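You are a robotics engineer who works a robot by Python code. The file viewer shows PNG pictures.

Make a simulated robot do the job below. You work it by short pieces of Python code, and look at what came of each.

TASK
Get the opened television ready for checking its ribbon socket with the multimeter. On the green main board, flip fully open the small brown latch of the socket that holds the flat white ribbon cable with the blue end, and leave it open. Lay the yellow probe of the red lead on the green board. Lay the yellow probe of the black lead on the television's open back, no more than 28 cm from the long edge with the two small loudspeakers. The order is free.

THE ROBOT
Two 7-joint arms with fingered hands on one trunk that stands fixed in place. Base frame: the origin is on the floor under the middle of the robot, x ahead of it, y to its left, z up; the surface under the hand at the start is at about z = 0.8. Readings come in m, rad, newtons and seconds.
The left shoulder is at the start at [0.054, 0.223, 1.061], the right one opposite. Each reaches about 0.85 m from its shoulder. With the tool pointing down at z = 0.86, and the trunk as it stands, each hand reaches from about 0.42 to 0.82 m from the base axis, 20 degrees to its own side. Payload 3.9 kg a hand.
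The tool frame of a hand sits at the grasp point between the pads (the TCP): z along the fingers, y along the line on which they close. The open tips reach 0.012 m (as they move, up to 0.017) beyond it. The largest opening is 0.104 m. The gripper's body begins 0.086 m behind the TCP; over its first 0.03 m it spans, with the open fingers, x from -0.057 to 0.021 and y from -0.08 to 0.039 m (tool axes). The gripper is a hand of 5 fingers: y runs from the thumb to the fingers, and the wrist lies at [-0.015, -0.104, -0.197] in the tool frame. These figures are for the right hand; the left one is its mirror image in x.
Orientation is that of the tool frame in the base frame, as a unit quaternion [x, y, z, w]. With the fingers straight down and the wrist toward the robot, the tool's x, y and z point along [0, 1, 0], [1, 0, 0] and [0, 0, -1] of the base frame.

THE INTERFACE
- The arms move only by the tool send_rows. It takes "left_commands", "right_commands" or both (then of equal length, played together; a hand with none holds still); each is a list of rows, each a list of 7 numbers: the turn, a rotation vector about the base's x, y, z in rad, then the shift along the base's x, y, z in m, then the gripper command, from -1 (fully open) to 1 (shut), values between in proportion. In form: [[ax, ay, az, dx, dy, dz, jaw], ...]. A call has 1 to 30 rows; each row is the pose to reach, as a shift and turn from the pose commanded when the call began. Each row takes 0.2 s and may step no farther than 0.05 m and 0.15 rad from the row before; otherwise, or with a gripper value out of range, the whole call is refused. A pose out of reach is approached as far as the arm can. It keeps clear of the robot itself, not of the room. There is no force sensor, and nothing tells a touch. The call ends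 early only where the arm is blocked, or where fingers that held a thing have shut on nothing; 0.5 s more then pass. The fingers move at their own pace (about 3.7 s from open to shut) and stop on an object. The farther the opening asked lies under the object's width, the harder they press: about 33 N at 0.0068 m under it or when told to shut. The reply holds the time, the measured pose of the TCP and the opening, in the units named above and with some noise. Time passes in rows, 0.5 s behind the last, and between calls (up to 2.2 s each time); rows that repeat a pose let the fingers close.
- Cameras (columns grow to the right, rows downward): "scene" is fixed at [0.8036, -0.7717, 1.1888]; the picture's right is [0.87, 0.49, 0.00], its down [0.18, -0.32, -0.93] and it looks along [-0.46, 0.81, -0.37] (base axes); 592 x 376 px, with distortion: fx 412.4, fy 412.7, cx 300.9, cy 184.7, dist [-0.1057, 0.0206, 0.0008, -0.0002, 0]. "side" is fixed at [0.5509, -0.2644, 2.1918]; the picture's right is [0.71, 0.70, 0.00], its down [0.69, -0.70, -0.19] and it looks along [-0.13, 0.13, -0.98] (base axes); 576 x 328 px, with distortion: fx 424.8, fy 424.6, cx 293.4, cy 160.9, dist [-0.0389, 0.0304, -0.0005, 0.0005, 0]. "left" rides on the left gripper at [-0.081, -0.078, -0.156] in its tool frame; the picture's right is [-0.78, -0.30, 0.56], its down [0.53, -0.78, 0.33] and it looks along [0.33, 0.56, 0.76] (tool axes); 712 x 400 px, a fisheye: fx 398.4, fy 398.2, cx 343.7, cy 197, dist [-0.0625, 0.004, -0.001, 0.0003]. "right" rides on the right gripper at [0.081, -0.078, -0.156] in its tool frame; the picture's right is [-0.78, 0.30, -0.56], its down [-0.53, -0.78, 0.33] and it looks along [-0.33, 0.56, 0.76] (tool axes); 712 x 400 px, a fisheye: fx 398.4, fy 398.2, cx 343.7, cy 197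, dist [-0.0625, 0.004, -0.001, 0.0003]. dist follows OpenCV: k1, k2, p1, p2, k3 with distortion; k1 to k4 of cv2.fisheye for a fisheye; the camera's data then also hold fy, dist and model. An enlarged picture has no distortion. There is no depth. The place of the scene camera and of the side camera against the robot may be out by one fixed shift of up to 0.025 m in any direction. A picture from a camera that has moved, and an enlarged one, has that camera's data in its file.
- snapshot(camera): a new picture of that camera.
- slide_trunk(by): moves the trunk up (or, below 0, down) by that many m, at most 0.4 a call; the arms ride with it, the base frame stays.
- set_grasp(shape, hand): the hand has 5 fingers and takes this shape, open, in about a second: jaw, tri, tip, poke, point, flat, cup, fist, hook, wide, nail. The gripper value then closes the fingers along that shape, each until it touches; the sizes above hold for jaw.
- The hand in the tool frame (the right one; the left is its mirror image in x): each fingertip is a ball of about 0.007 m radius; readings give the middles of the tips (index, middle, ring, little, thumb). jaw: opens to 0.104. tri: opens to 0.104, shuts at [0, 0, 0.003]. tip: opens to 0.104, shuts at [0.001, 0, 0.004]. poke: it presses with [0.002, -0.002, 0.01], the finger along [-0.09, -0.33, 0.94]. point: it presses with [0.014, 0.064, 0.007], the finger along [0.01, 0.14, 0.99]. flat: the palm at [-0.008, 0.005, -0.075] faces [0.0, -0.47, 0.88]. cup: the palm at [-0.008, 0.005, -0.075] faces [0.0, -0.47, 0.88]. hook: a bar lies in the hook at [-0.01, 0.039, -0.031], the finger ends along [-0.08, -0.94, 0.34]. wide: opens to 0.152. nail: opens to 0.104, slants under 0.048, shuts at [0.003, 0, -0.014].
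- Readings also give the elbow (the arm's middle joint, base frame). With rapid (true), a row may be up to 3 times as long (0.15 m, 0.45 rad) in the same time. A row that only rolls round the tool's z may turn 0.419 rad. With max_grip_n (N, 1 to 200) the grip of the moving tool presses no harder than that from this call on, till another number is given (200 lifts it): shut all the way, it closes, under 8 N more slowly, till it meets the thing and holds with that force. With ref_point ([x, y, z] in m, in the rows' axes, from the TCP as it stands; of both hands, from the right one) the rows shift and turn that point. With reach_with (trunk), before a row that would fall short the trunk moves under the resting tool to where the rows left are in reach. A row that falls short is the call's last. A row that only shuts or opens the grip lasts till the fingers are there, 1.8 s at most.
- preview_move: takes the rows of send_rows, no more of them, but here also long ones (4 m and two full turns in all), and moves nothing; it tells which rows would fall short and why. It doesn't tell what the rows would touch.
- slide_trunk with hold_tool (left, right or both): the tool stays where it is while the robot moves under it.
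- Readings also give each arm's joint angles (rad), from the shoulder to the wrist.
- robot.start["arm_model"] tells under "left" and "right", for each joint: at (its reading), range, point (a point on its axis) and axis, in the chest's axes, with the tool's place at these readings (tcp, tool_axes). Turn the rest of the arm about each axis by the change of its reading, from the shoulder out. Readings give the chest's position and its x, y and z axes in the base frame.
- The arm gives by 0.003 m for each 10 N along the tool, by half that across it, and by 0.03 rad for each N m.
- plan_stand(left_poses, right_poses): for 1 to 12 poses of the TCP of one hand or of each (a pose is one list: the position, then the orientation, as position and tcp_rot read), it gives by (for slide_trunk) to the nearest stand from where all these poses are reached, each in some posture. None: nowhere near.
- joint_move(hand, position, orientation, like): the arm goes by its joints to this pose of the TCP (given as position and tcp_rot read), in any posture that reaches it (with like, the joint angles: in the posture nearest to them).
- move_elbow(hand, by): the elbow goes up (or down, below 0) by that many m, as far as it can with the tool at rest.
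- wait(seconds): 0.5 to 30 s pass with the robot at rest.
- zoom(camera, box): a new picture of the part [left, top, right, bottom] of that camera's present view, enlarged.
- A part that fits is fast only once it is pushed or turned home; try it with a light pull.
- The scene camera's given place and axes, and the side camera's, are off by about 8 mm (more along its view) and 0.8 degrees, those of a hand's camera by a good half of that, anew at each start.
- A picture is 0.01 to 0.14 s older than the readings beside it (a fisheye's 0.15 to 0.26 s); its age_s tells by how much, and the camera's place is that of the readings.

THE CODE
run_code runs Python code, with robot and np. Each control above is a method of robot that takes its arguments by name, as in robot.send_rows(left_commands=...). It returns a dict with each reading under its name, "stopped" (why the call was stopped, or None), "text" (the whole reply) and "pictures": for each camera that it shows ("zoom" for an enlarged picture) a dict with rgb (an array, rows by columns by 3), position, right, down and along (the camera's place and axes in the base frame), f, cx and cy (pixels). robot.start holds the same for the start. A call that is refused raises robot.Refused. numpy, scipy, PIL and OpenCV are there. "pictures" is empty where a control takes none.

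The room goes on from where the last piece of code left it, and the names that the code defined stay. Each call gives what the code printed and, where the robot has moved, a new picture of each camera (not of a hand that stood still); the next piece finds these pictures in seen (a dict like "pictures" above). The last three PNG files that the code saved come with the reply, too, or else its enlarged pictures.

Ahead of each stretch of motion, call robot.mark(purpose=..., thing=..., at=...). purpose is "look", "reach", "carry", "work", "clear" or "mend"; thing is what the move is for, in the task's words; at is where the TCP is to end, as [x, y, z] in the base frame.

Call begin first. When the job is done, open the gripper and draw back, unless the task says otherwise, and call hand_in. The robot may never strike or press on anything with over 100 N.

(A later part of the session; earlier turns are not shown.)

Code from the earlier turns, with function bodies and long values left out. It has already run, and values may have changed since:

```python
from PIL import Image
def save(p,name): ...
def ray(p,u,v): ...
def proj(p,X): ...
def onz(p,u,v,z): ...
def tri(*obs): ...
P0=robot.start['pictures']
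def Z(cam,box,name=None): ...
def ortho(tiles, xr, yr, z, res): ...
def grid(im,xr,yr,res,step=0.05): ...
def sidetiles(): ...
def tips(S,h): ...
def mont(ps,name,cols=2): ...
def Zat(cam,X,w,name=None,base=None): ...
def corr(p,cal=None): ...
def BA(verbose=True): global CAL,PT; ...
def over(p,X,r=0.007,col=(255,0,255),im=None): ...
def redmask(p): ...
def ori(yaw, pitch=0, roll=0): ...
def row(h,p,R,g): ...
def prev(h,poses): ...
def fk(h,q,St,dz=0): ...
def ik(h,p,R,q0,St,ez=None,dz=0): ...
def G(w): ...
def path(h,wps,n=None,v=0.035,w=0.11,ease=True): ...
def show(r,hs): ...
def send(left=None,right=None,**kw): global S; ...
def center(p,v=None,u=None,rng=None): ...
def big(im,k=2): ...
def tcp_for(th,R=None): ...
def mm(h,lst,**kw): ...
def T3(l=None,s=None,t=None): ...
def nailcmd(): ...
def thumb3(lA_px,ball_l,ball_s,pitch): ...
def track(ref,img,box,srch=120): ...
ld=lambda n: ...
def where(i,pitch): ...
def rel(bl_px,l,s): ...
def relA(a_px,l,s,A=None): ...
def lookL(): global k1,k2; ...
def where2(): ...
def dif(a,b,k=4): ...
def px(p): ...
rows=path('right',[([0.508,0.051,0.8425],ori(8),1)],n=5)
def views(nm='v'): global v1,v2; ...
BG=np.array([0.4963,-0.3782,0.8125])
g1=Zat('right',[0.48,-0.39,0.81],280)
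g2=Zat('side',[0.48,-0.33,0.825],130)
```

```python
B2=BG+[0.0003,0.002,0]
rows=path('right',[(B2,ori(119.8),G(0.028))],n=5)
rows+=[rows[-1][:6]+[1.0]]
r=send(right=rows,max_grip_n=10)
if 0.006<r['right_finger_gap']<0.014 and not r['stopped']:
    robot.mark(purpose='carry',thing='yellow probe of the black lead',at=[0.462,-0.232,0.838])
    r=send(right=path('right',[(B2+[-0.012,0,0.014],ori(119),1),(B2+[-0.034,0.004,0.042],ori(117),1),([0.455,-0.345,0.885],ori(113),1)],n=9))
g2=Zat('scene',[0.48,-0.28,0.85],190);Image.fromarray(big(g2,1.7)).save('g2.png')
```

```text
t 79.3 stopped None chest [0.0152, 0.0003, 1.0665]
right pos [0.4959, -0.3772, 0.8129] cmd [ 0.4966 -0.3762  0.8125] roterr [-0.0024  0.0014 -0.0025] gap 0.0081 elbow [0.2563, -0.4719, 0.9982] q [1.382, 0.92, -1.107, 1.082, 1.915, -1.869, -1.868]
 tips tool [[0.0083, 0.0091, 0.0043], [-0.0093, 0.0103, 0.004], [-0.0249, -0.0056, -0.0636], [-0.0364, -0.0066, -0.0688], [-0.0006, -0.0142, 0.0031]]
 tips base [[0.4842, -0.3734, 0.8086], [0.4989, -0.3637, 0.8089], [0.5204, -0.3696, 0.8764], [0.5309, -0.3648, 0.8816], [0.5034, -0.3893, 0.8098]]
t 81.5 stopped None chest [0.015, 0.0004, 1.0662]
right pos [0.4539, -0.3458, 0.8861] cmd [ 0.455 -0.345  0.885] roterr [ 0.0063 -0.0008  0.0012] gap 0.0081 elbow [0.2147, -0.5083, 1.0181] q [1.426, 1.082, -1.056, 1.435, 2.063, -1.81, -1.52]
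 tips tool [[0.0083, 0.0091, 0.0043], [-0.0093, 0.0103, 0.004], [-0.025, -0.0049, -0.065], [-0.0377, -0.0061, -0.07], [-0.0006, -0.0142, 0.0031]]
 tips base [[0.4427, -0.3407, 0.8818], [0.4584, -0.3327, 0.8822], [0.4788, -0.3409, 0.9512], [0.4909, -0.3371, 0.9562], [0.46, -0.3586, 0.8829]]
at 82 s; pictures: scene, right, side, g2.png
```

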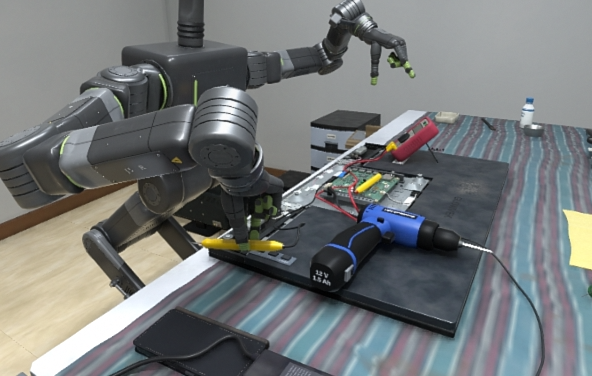

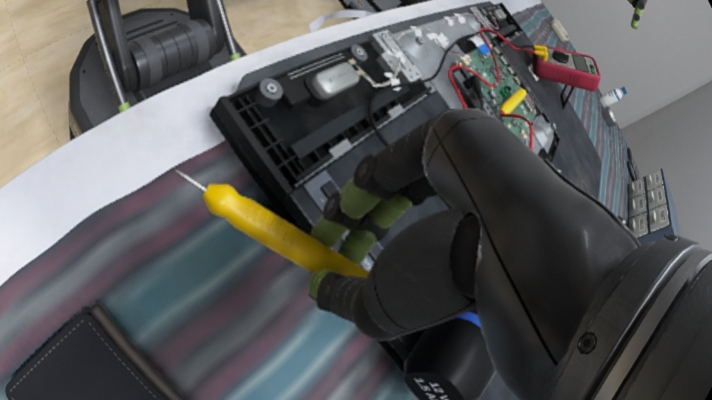

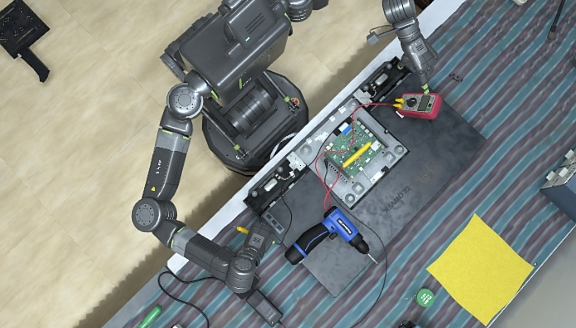

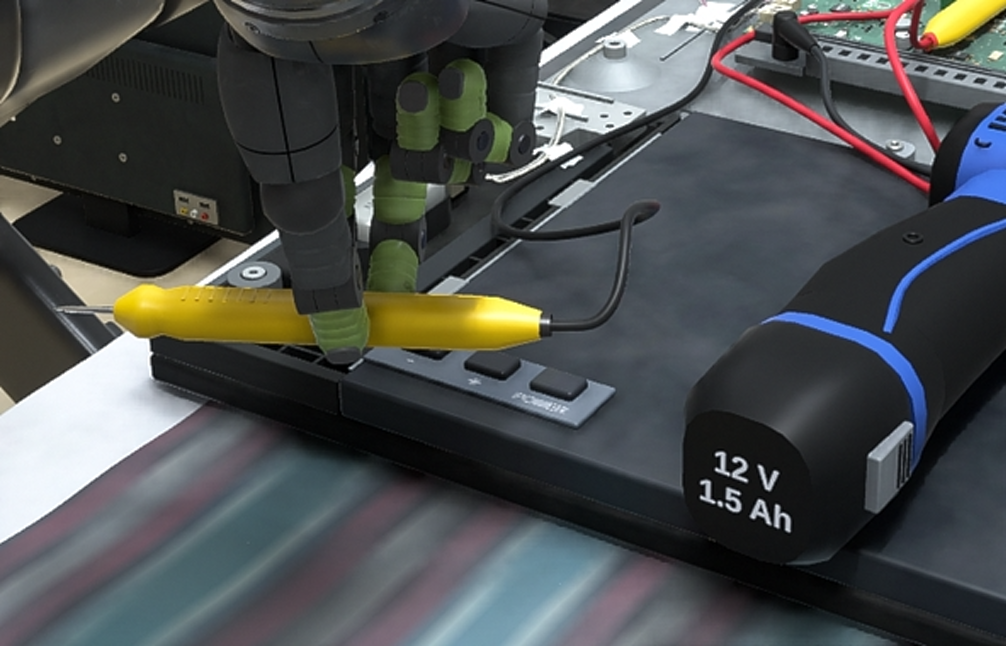

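```python
r=send(right=path('right',[([0.461,-0.265,0.882],ori(107),1),([0.462,-0.225,0.853],ori(104),1)],n=8))
def views2():
    global g1,g2,g3
    g1=Z('right',[130,20,500,390],'g1.png')
    g2=Zat('scene',[0.47,-0.19,0.84],170);Image.fromarray(big(g2,1.7)).save('g2.png')
    g3=Zat('side',[0.46,-0.12,0.83],170);Image.fromarray(big(g3,1.7)).save('g3.png')
views2()
```

```text
t 83.7 stopped None chest [0.0157, -0.0004, 1.0651]
right pos [0.4627, -0.2254, 0.8539] cmd [ 0.462 -0.225  0.853] roterr [0.     0.     0.0044] gap 0.0081 elbow [0.2477, -0.4818, 1.0004] q [1.375, 0.956, -1.103, 1.646, 1.977, -1.503, -1.157]
 tips tool [[0.0083, 0.0091, 0.0043], [-0.0093, 0.0103, 0.004], [-0.025, -0.0049, -0.065], [-0.0377, -0.0061, -0.07], [-0.0006, -0.0142, 0.0031]]
 tips base [[0.4524, -0.2186, 0.8496], [0.4692, -0.2131, 0.8499], [0.4881, -0.224, 0.9189], [0.5007, -0.222, 0.9239], [0.4668, -0.239, 0.8508]]
at 84 s; pictures: scene, right, side, g1.png, g2.png, g3.png
```

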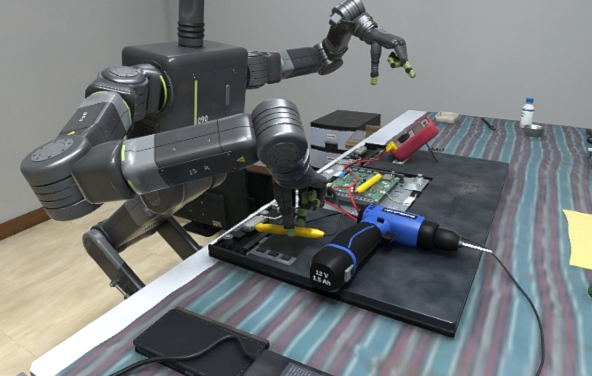

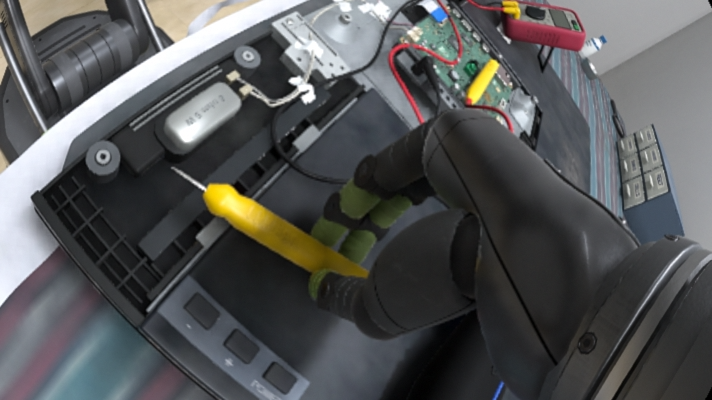

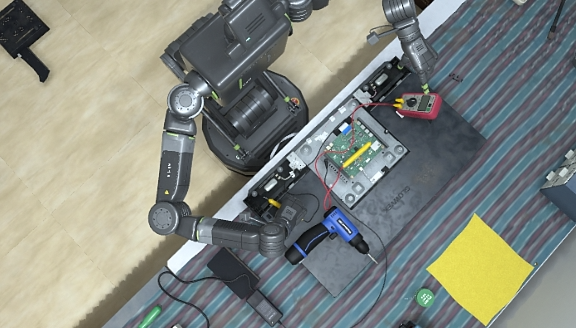

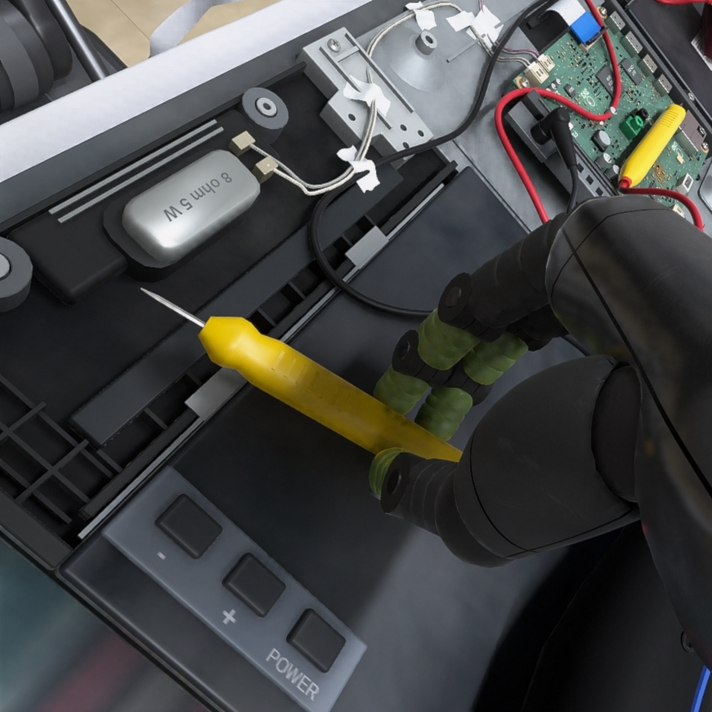

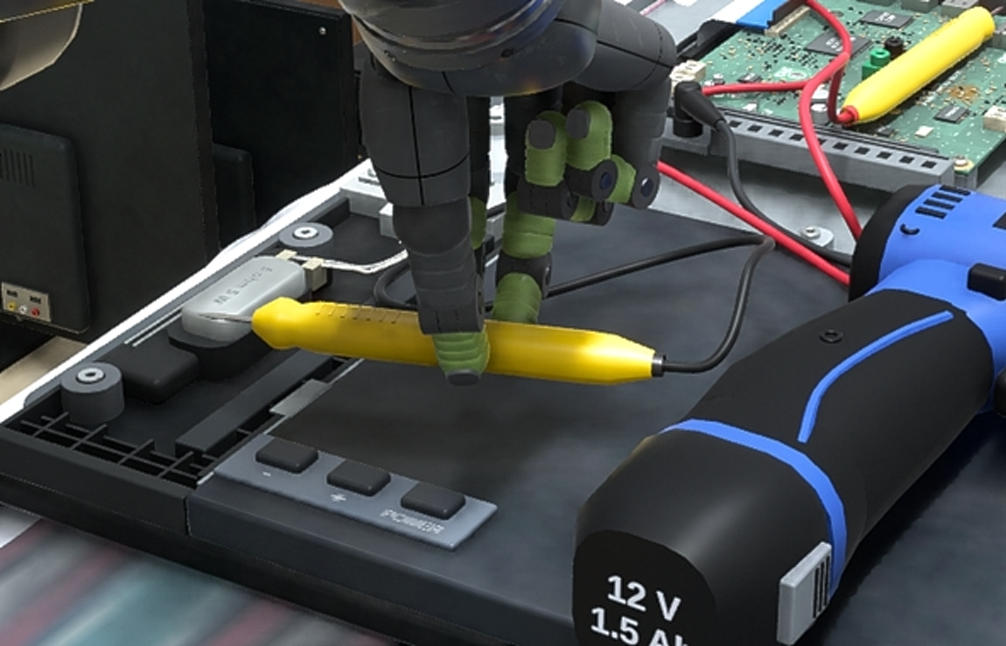

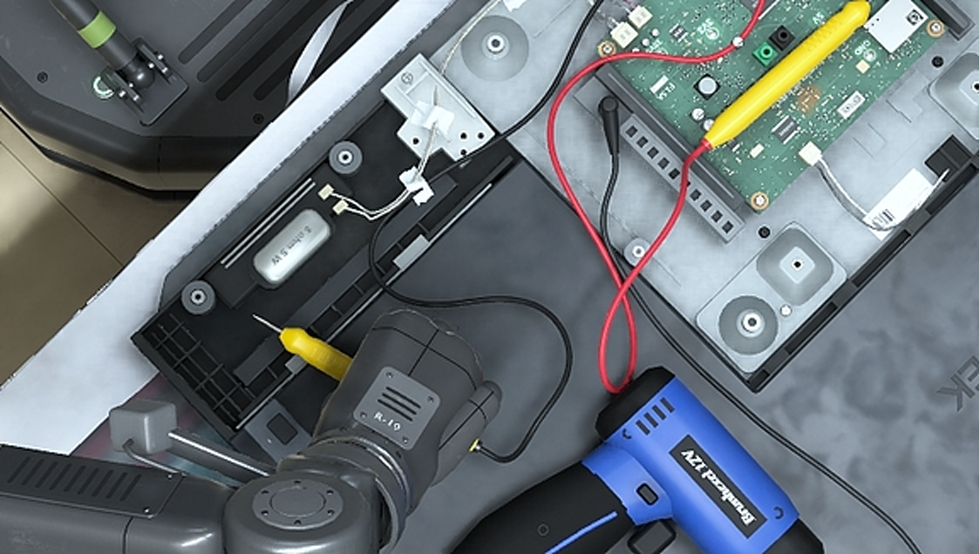

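```python
r=send(right=path('right',[([0.466,-0.224,0.837],ori(104),1)],n=5))
robot.mark(purpose='clear',thing='yellow probe of the black lead',at=[0.466,-0.224,0.838])
r=send(right=[[0,0,0,0,0,0,G(0.024)]])
views2()
```

```text
t 84.9 stopped None chest [0.0156, -0.0004, 1.0652]
right pos [0.4655, -0.2238, 0.8406] cmd [ 0.466 -0.224  0.837] roterr [0.002  0.0002 0.0044] gap 0.0081 elbow [0.2516, -0.4782, 0.9933] q [1.351, 0.949, -1.108, 1.63, 1.962, -1.485, -1.182]
 tips tool [[0.0083, 0.0091, 0.0043], [-0.0093, 0.0103, 0.004], [-0.025, -0.0049, -0.065], [-0.0377, -0.0061, -0.07], [-0.0006, -0.0142, 0.0031]]
 tips base [[0.4552, -0.217, 0.8363], [0.472, -0.2115, 0.8366], [0.491, -0.2225, 0.9056], [0.5036, -0.2206, 0.9106], [0.4696, -0.2374, 0.8375]]
t 86.5 stopped None chest [0.0156, -0.0004, 1.0651]
right pos [0.4656, -0.2237, 0.8404] cmd [ 0.466 -0.224  0.837] roterr [0.002  0.0002 0.0044] gap 0.0226 elbow [0.2516, -0.4782, 0.9933] q [1.351, 0.949, -1.108, 1.63, 1.962, -1.485, -1.182]
 tips tool [[0.0092, 0.0185, 0.0045], [-0.0094, 0.0191, 0.0046], [-0.0248, -0.0065, -0.0561], [-0.0361, -0.0089, -0.0627], [0.0003, -0.0206, 0.0034]]
 tips base [[0.4521, -0.208, 0.8359], [0.47, -0.2029, 0.8358], [0.4913, -0.224, 0.8965], [0.5028, -0.2236, 0.9031], [0.4704, -0.2437, 0.837]]
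at 86 s; pictures: scene, right, side, g1.png, g2.png, g3.png
```

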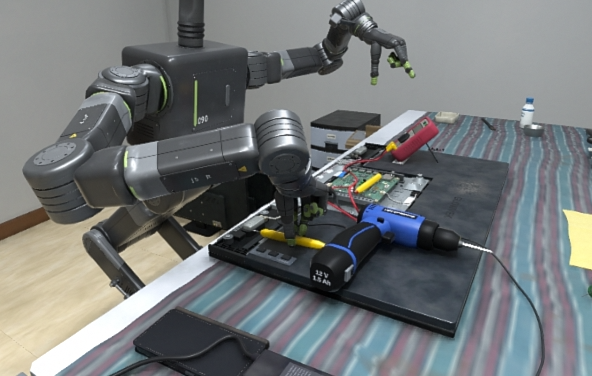

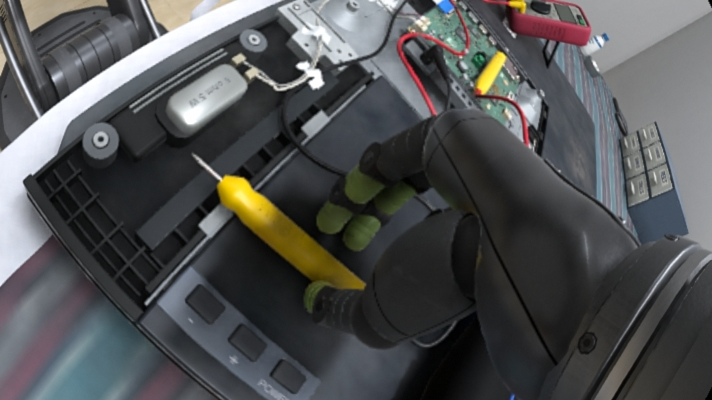

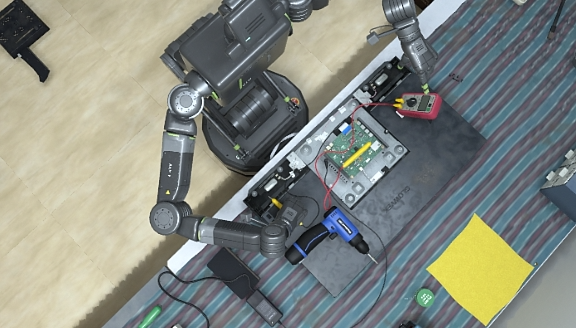

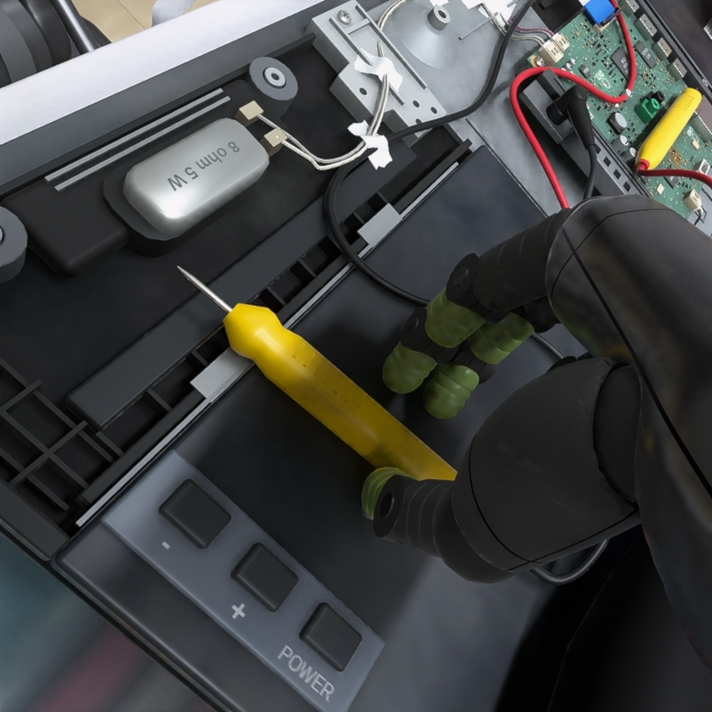

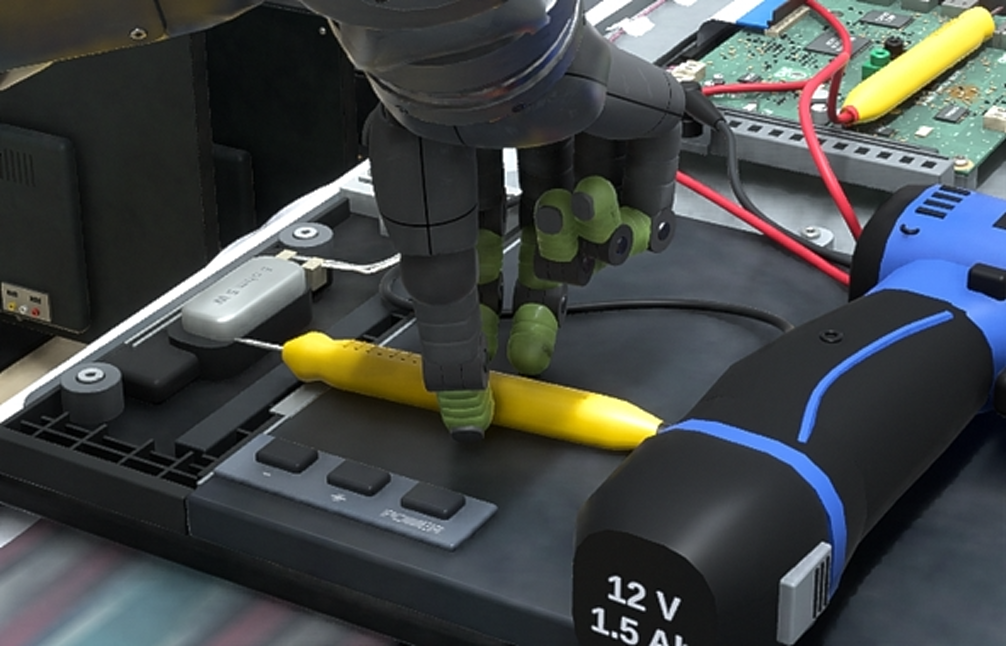

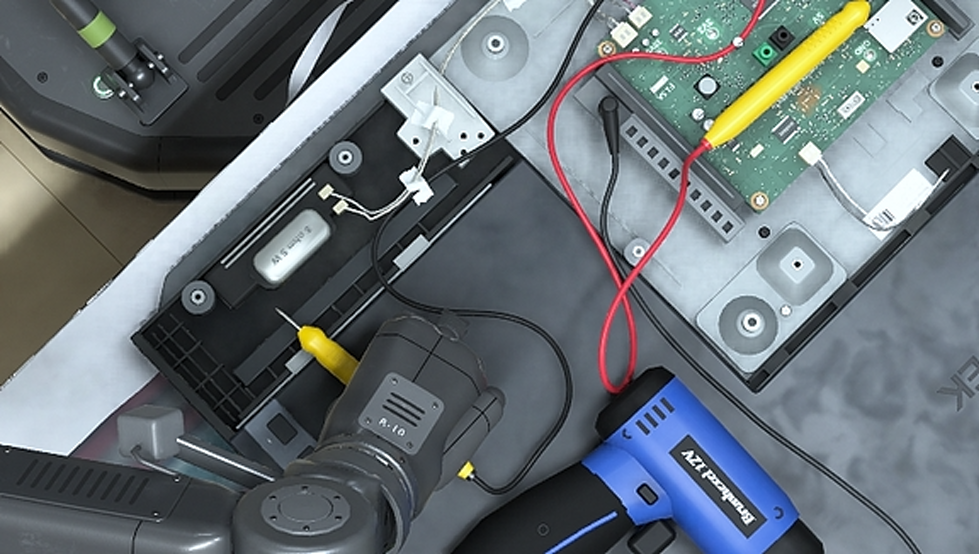

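```python
robot.mark(purpose='clear',thing='yellow probe of the black lead',at=[0.44,-0.31,1.02])
r=send(right=path('right',[([0.466,-0.226,0.848],ori(104),G(0.036)),([0.464,-0.235,0.895],ori(101),G(0.06)),([0.44,-0.31,1.02],ori(75,10),-1)],n=15))
f1=Zat('scene',[0.47,-0.2,0.83],150);f2=Zat('scene',[0.465,0.085,0.835],75)
mont([big(f1,1.3),big(f2,1.3)],'g1.png')
T2=sidetiles()
xr,yr=(0.28,0.82),(-0.42,0.46)
Image.fromarray(grid(ortho([corr(t) for t in T2],xr,yr,0.83,0.0006),xr,yr,0.0006)).save('o.png')
```

```text
t 89.9 stopped None chest [0.0152, 0.0008, 1.0666]
right pos [0.4383, -0.3119, 1.0218] cmd [ 0.44 -0.31  1.02] roterr [ 0.0031 -0.0015 -0.0022] gap 0.0981 elbow [0.1644, -0.5309, 1.0555] q [1.543, 1.279, -0.897, 1.693, 2.197, -1.503, -0.768]
 tips tool [[0.0088, 0.0566, 0.0025], [-0.0075, 0.0585, 0.0037], [-0.0247, -0.0069, -0.0551], [-0.0364, -0.0092, -0.0619], [0.0004, -0.0585, 0.0023]]
 tips base [[0.4445, -0.2554, 1.0294], [0.4607, -0.2576, 1.0285], [0.4578, -0.3343, 1.0748], [0.4682, -0.3407, 1.0811], [0.423, -0.367, 1.0092]]
at 94 s; pictures: scene, right, side, g1.png, o.png
```

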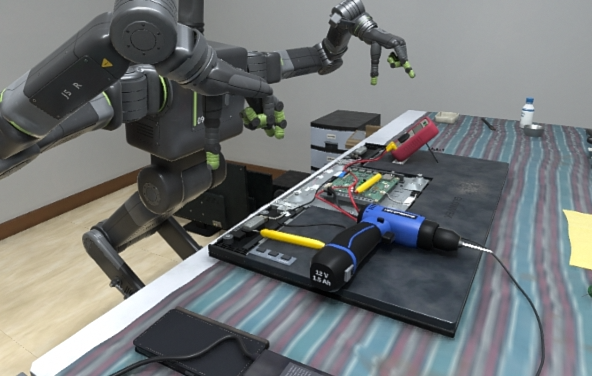

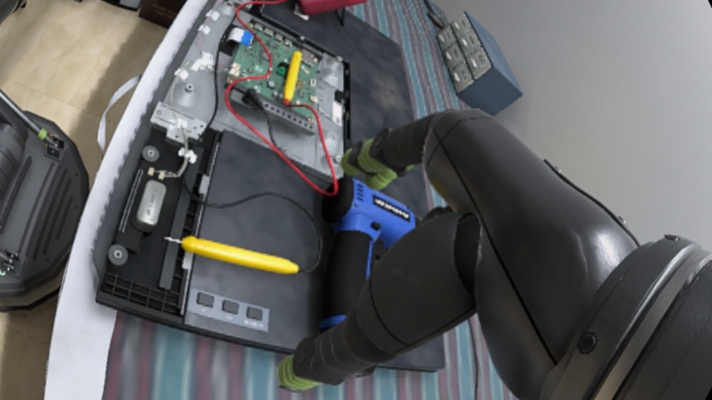

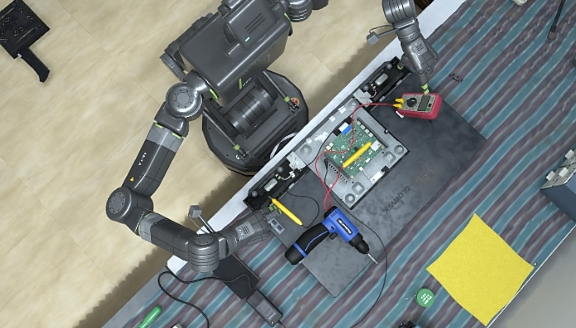

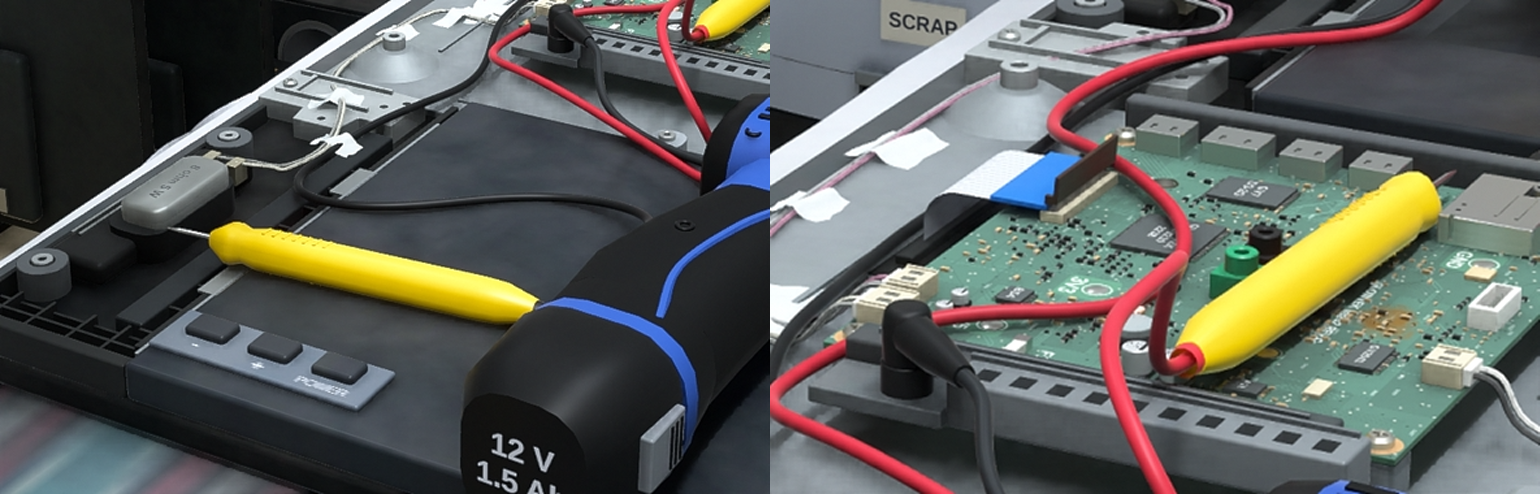

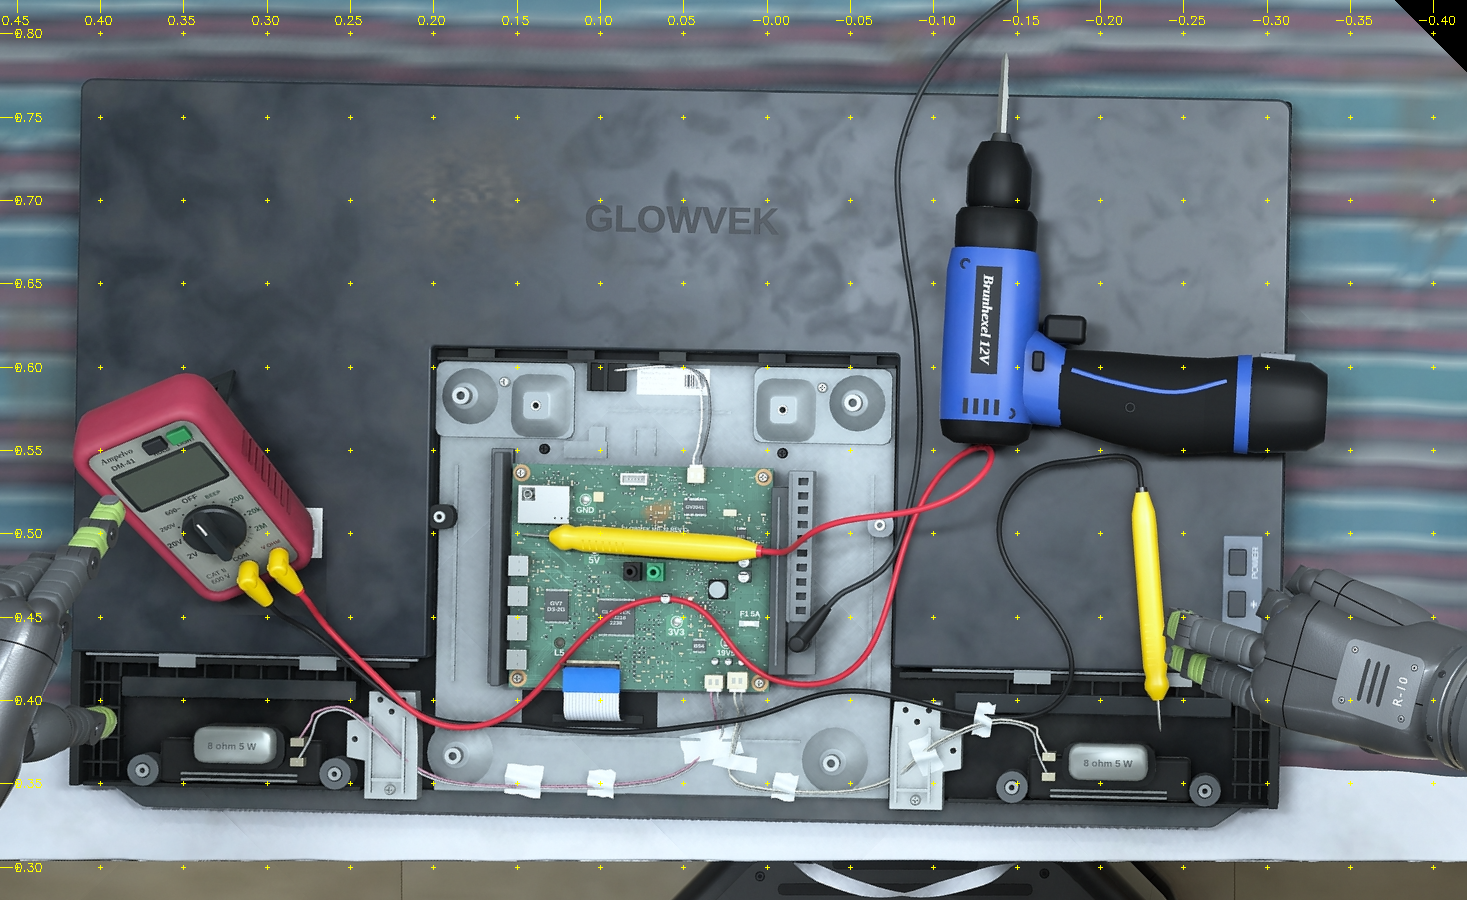

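```python
a1=Z('scene',[255,190,345,260]);a2=Z('scene',[325,160,395,205])
robot.wait(seconds=2)
b1=Z('scene',[255,190,345,260]);b2=Z('scene',[325,160,395,205])
D=lambda a,b:np.clip(128+4*(a['rgb'].astype(int)-b['rgb'].astype(int)),0,255).astype(np.uint8)
mont([b1,b2,D(a1,b1),D(a2,b2)],'g1.png')
k2=Z('scene',[326,163,356,182]);Image.fromarray(big(k2,1.85)).save('g2.png')
cs=corr(P0['side'])
for nm,(c_,r_),(u,v) in(('red tail',(757,551),(1190,358)),('red tip',(521,535),(1456,171))):
    uu,vv=proj(cs,[0.82-r_*0.0006,0.46-c_*0.0006,0.83])[0];print(nm,tri((cs,uu,vv),(corr(f2),(u-770)/1.3,v/1.3)))
```

```text
red tail (array([0.4898, 0.0039, 0.8394]), [4.1205699289165516e-05, 4.1205699289240394e-05])
red tip (array([0.4997, 0.1457, 0.8363]), [0.0005258511008845207, 0.0005258511008846672])
at 99 s; pictures: scene, side, g1.png, g2.png
```

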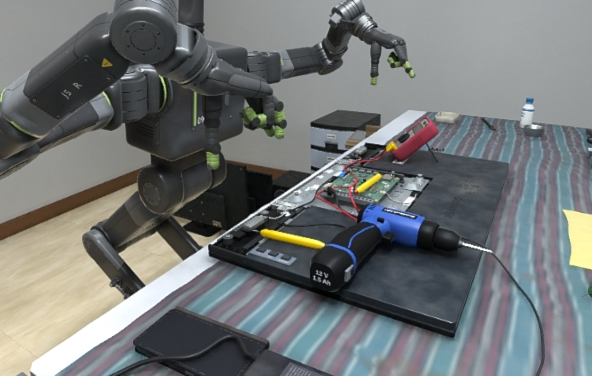

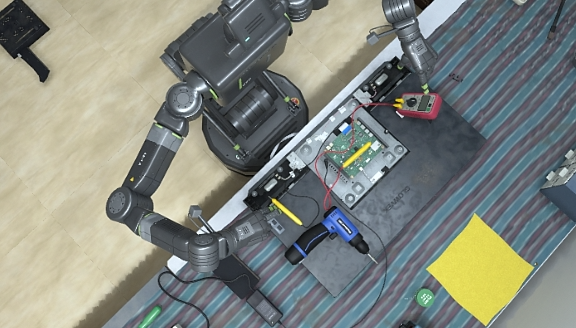

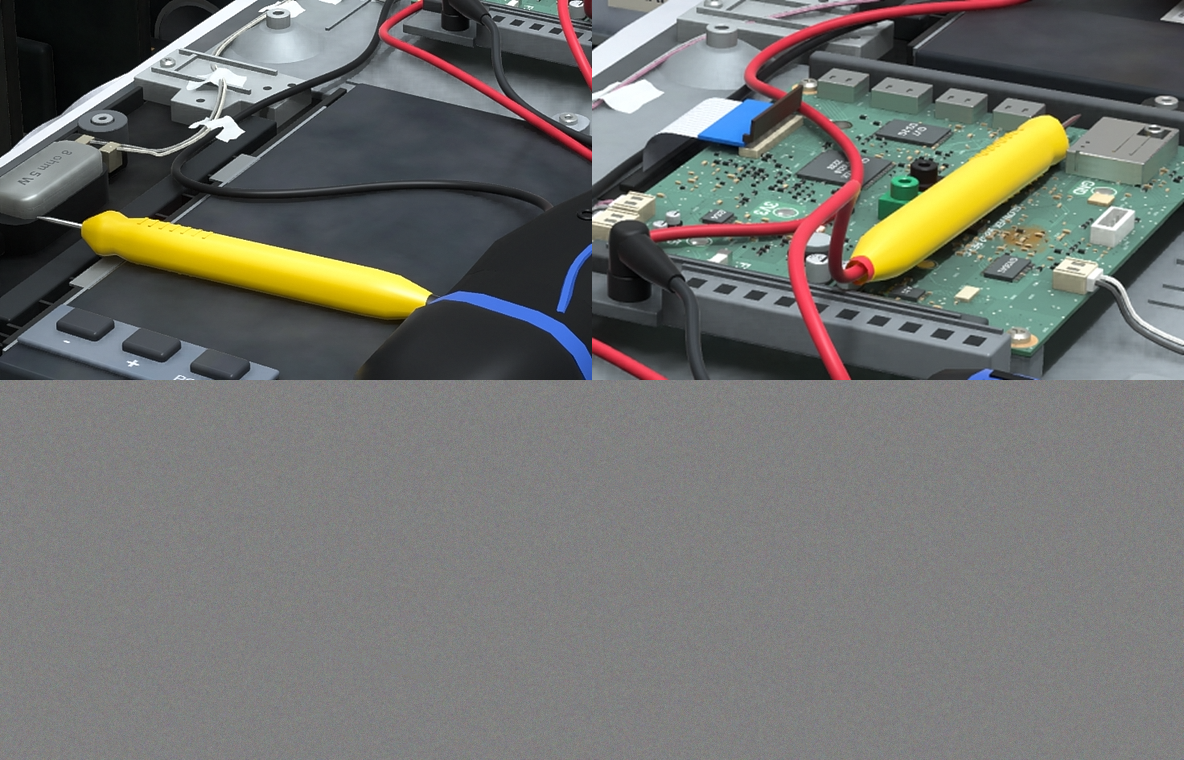

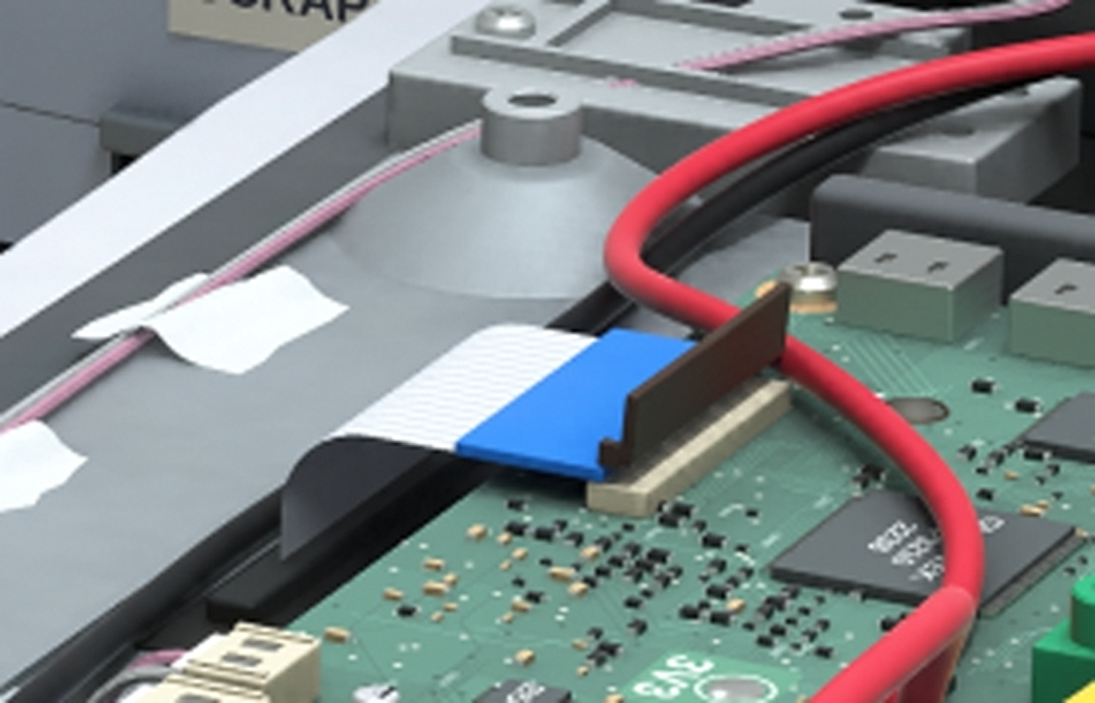

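Request:
hand_in()

```text
Handed in.
```

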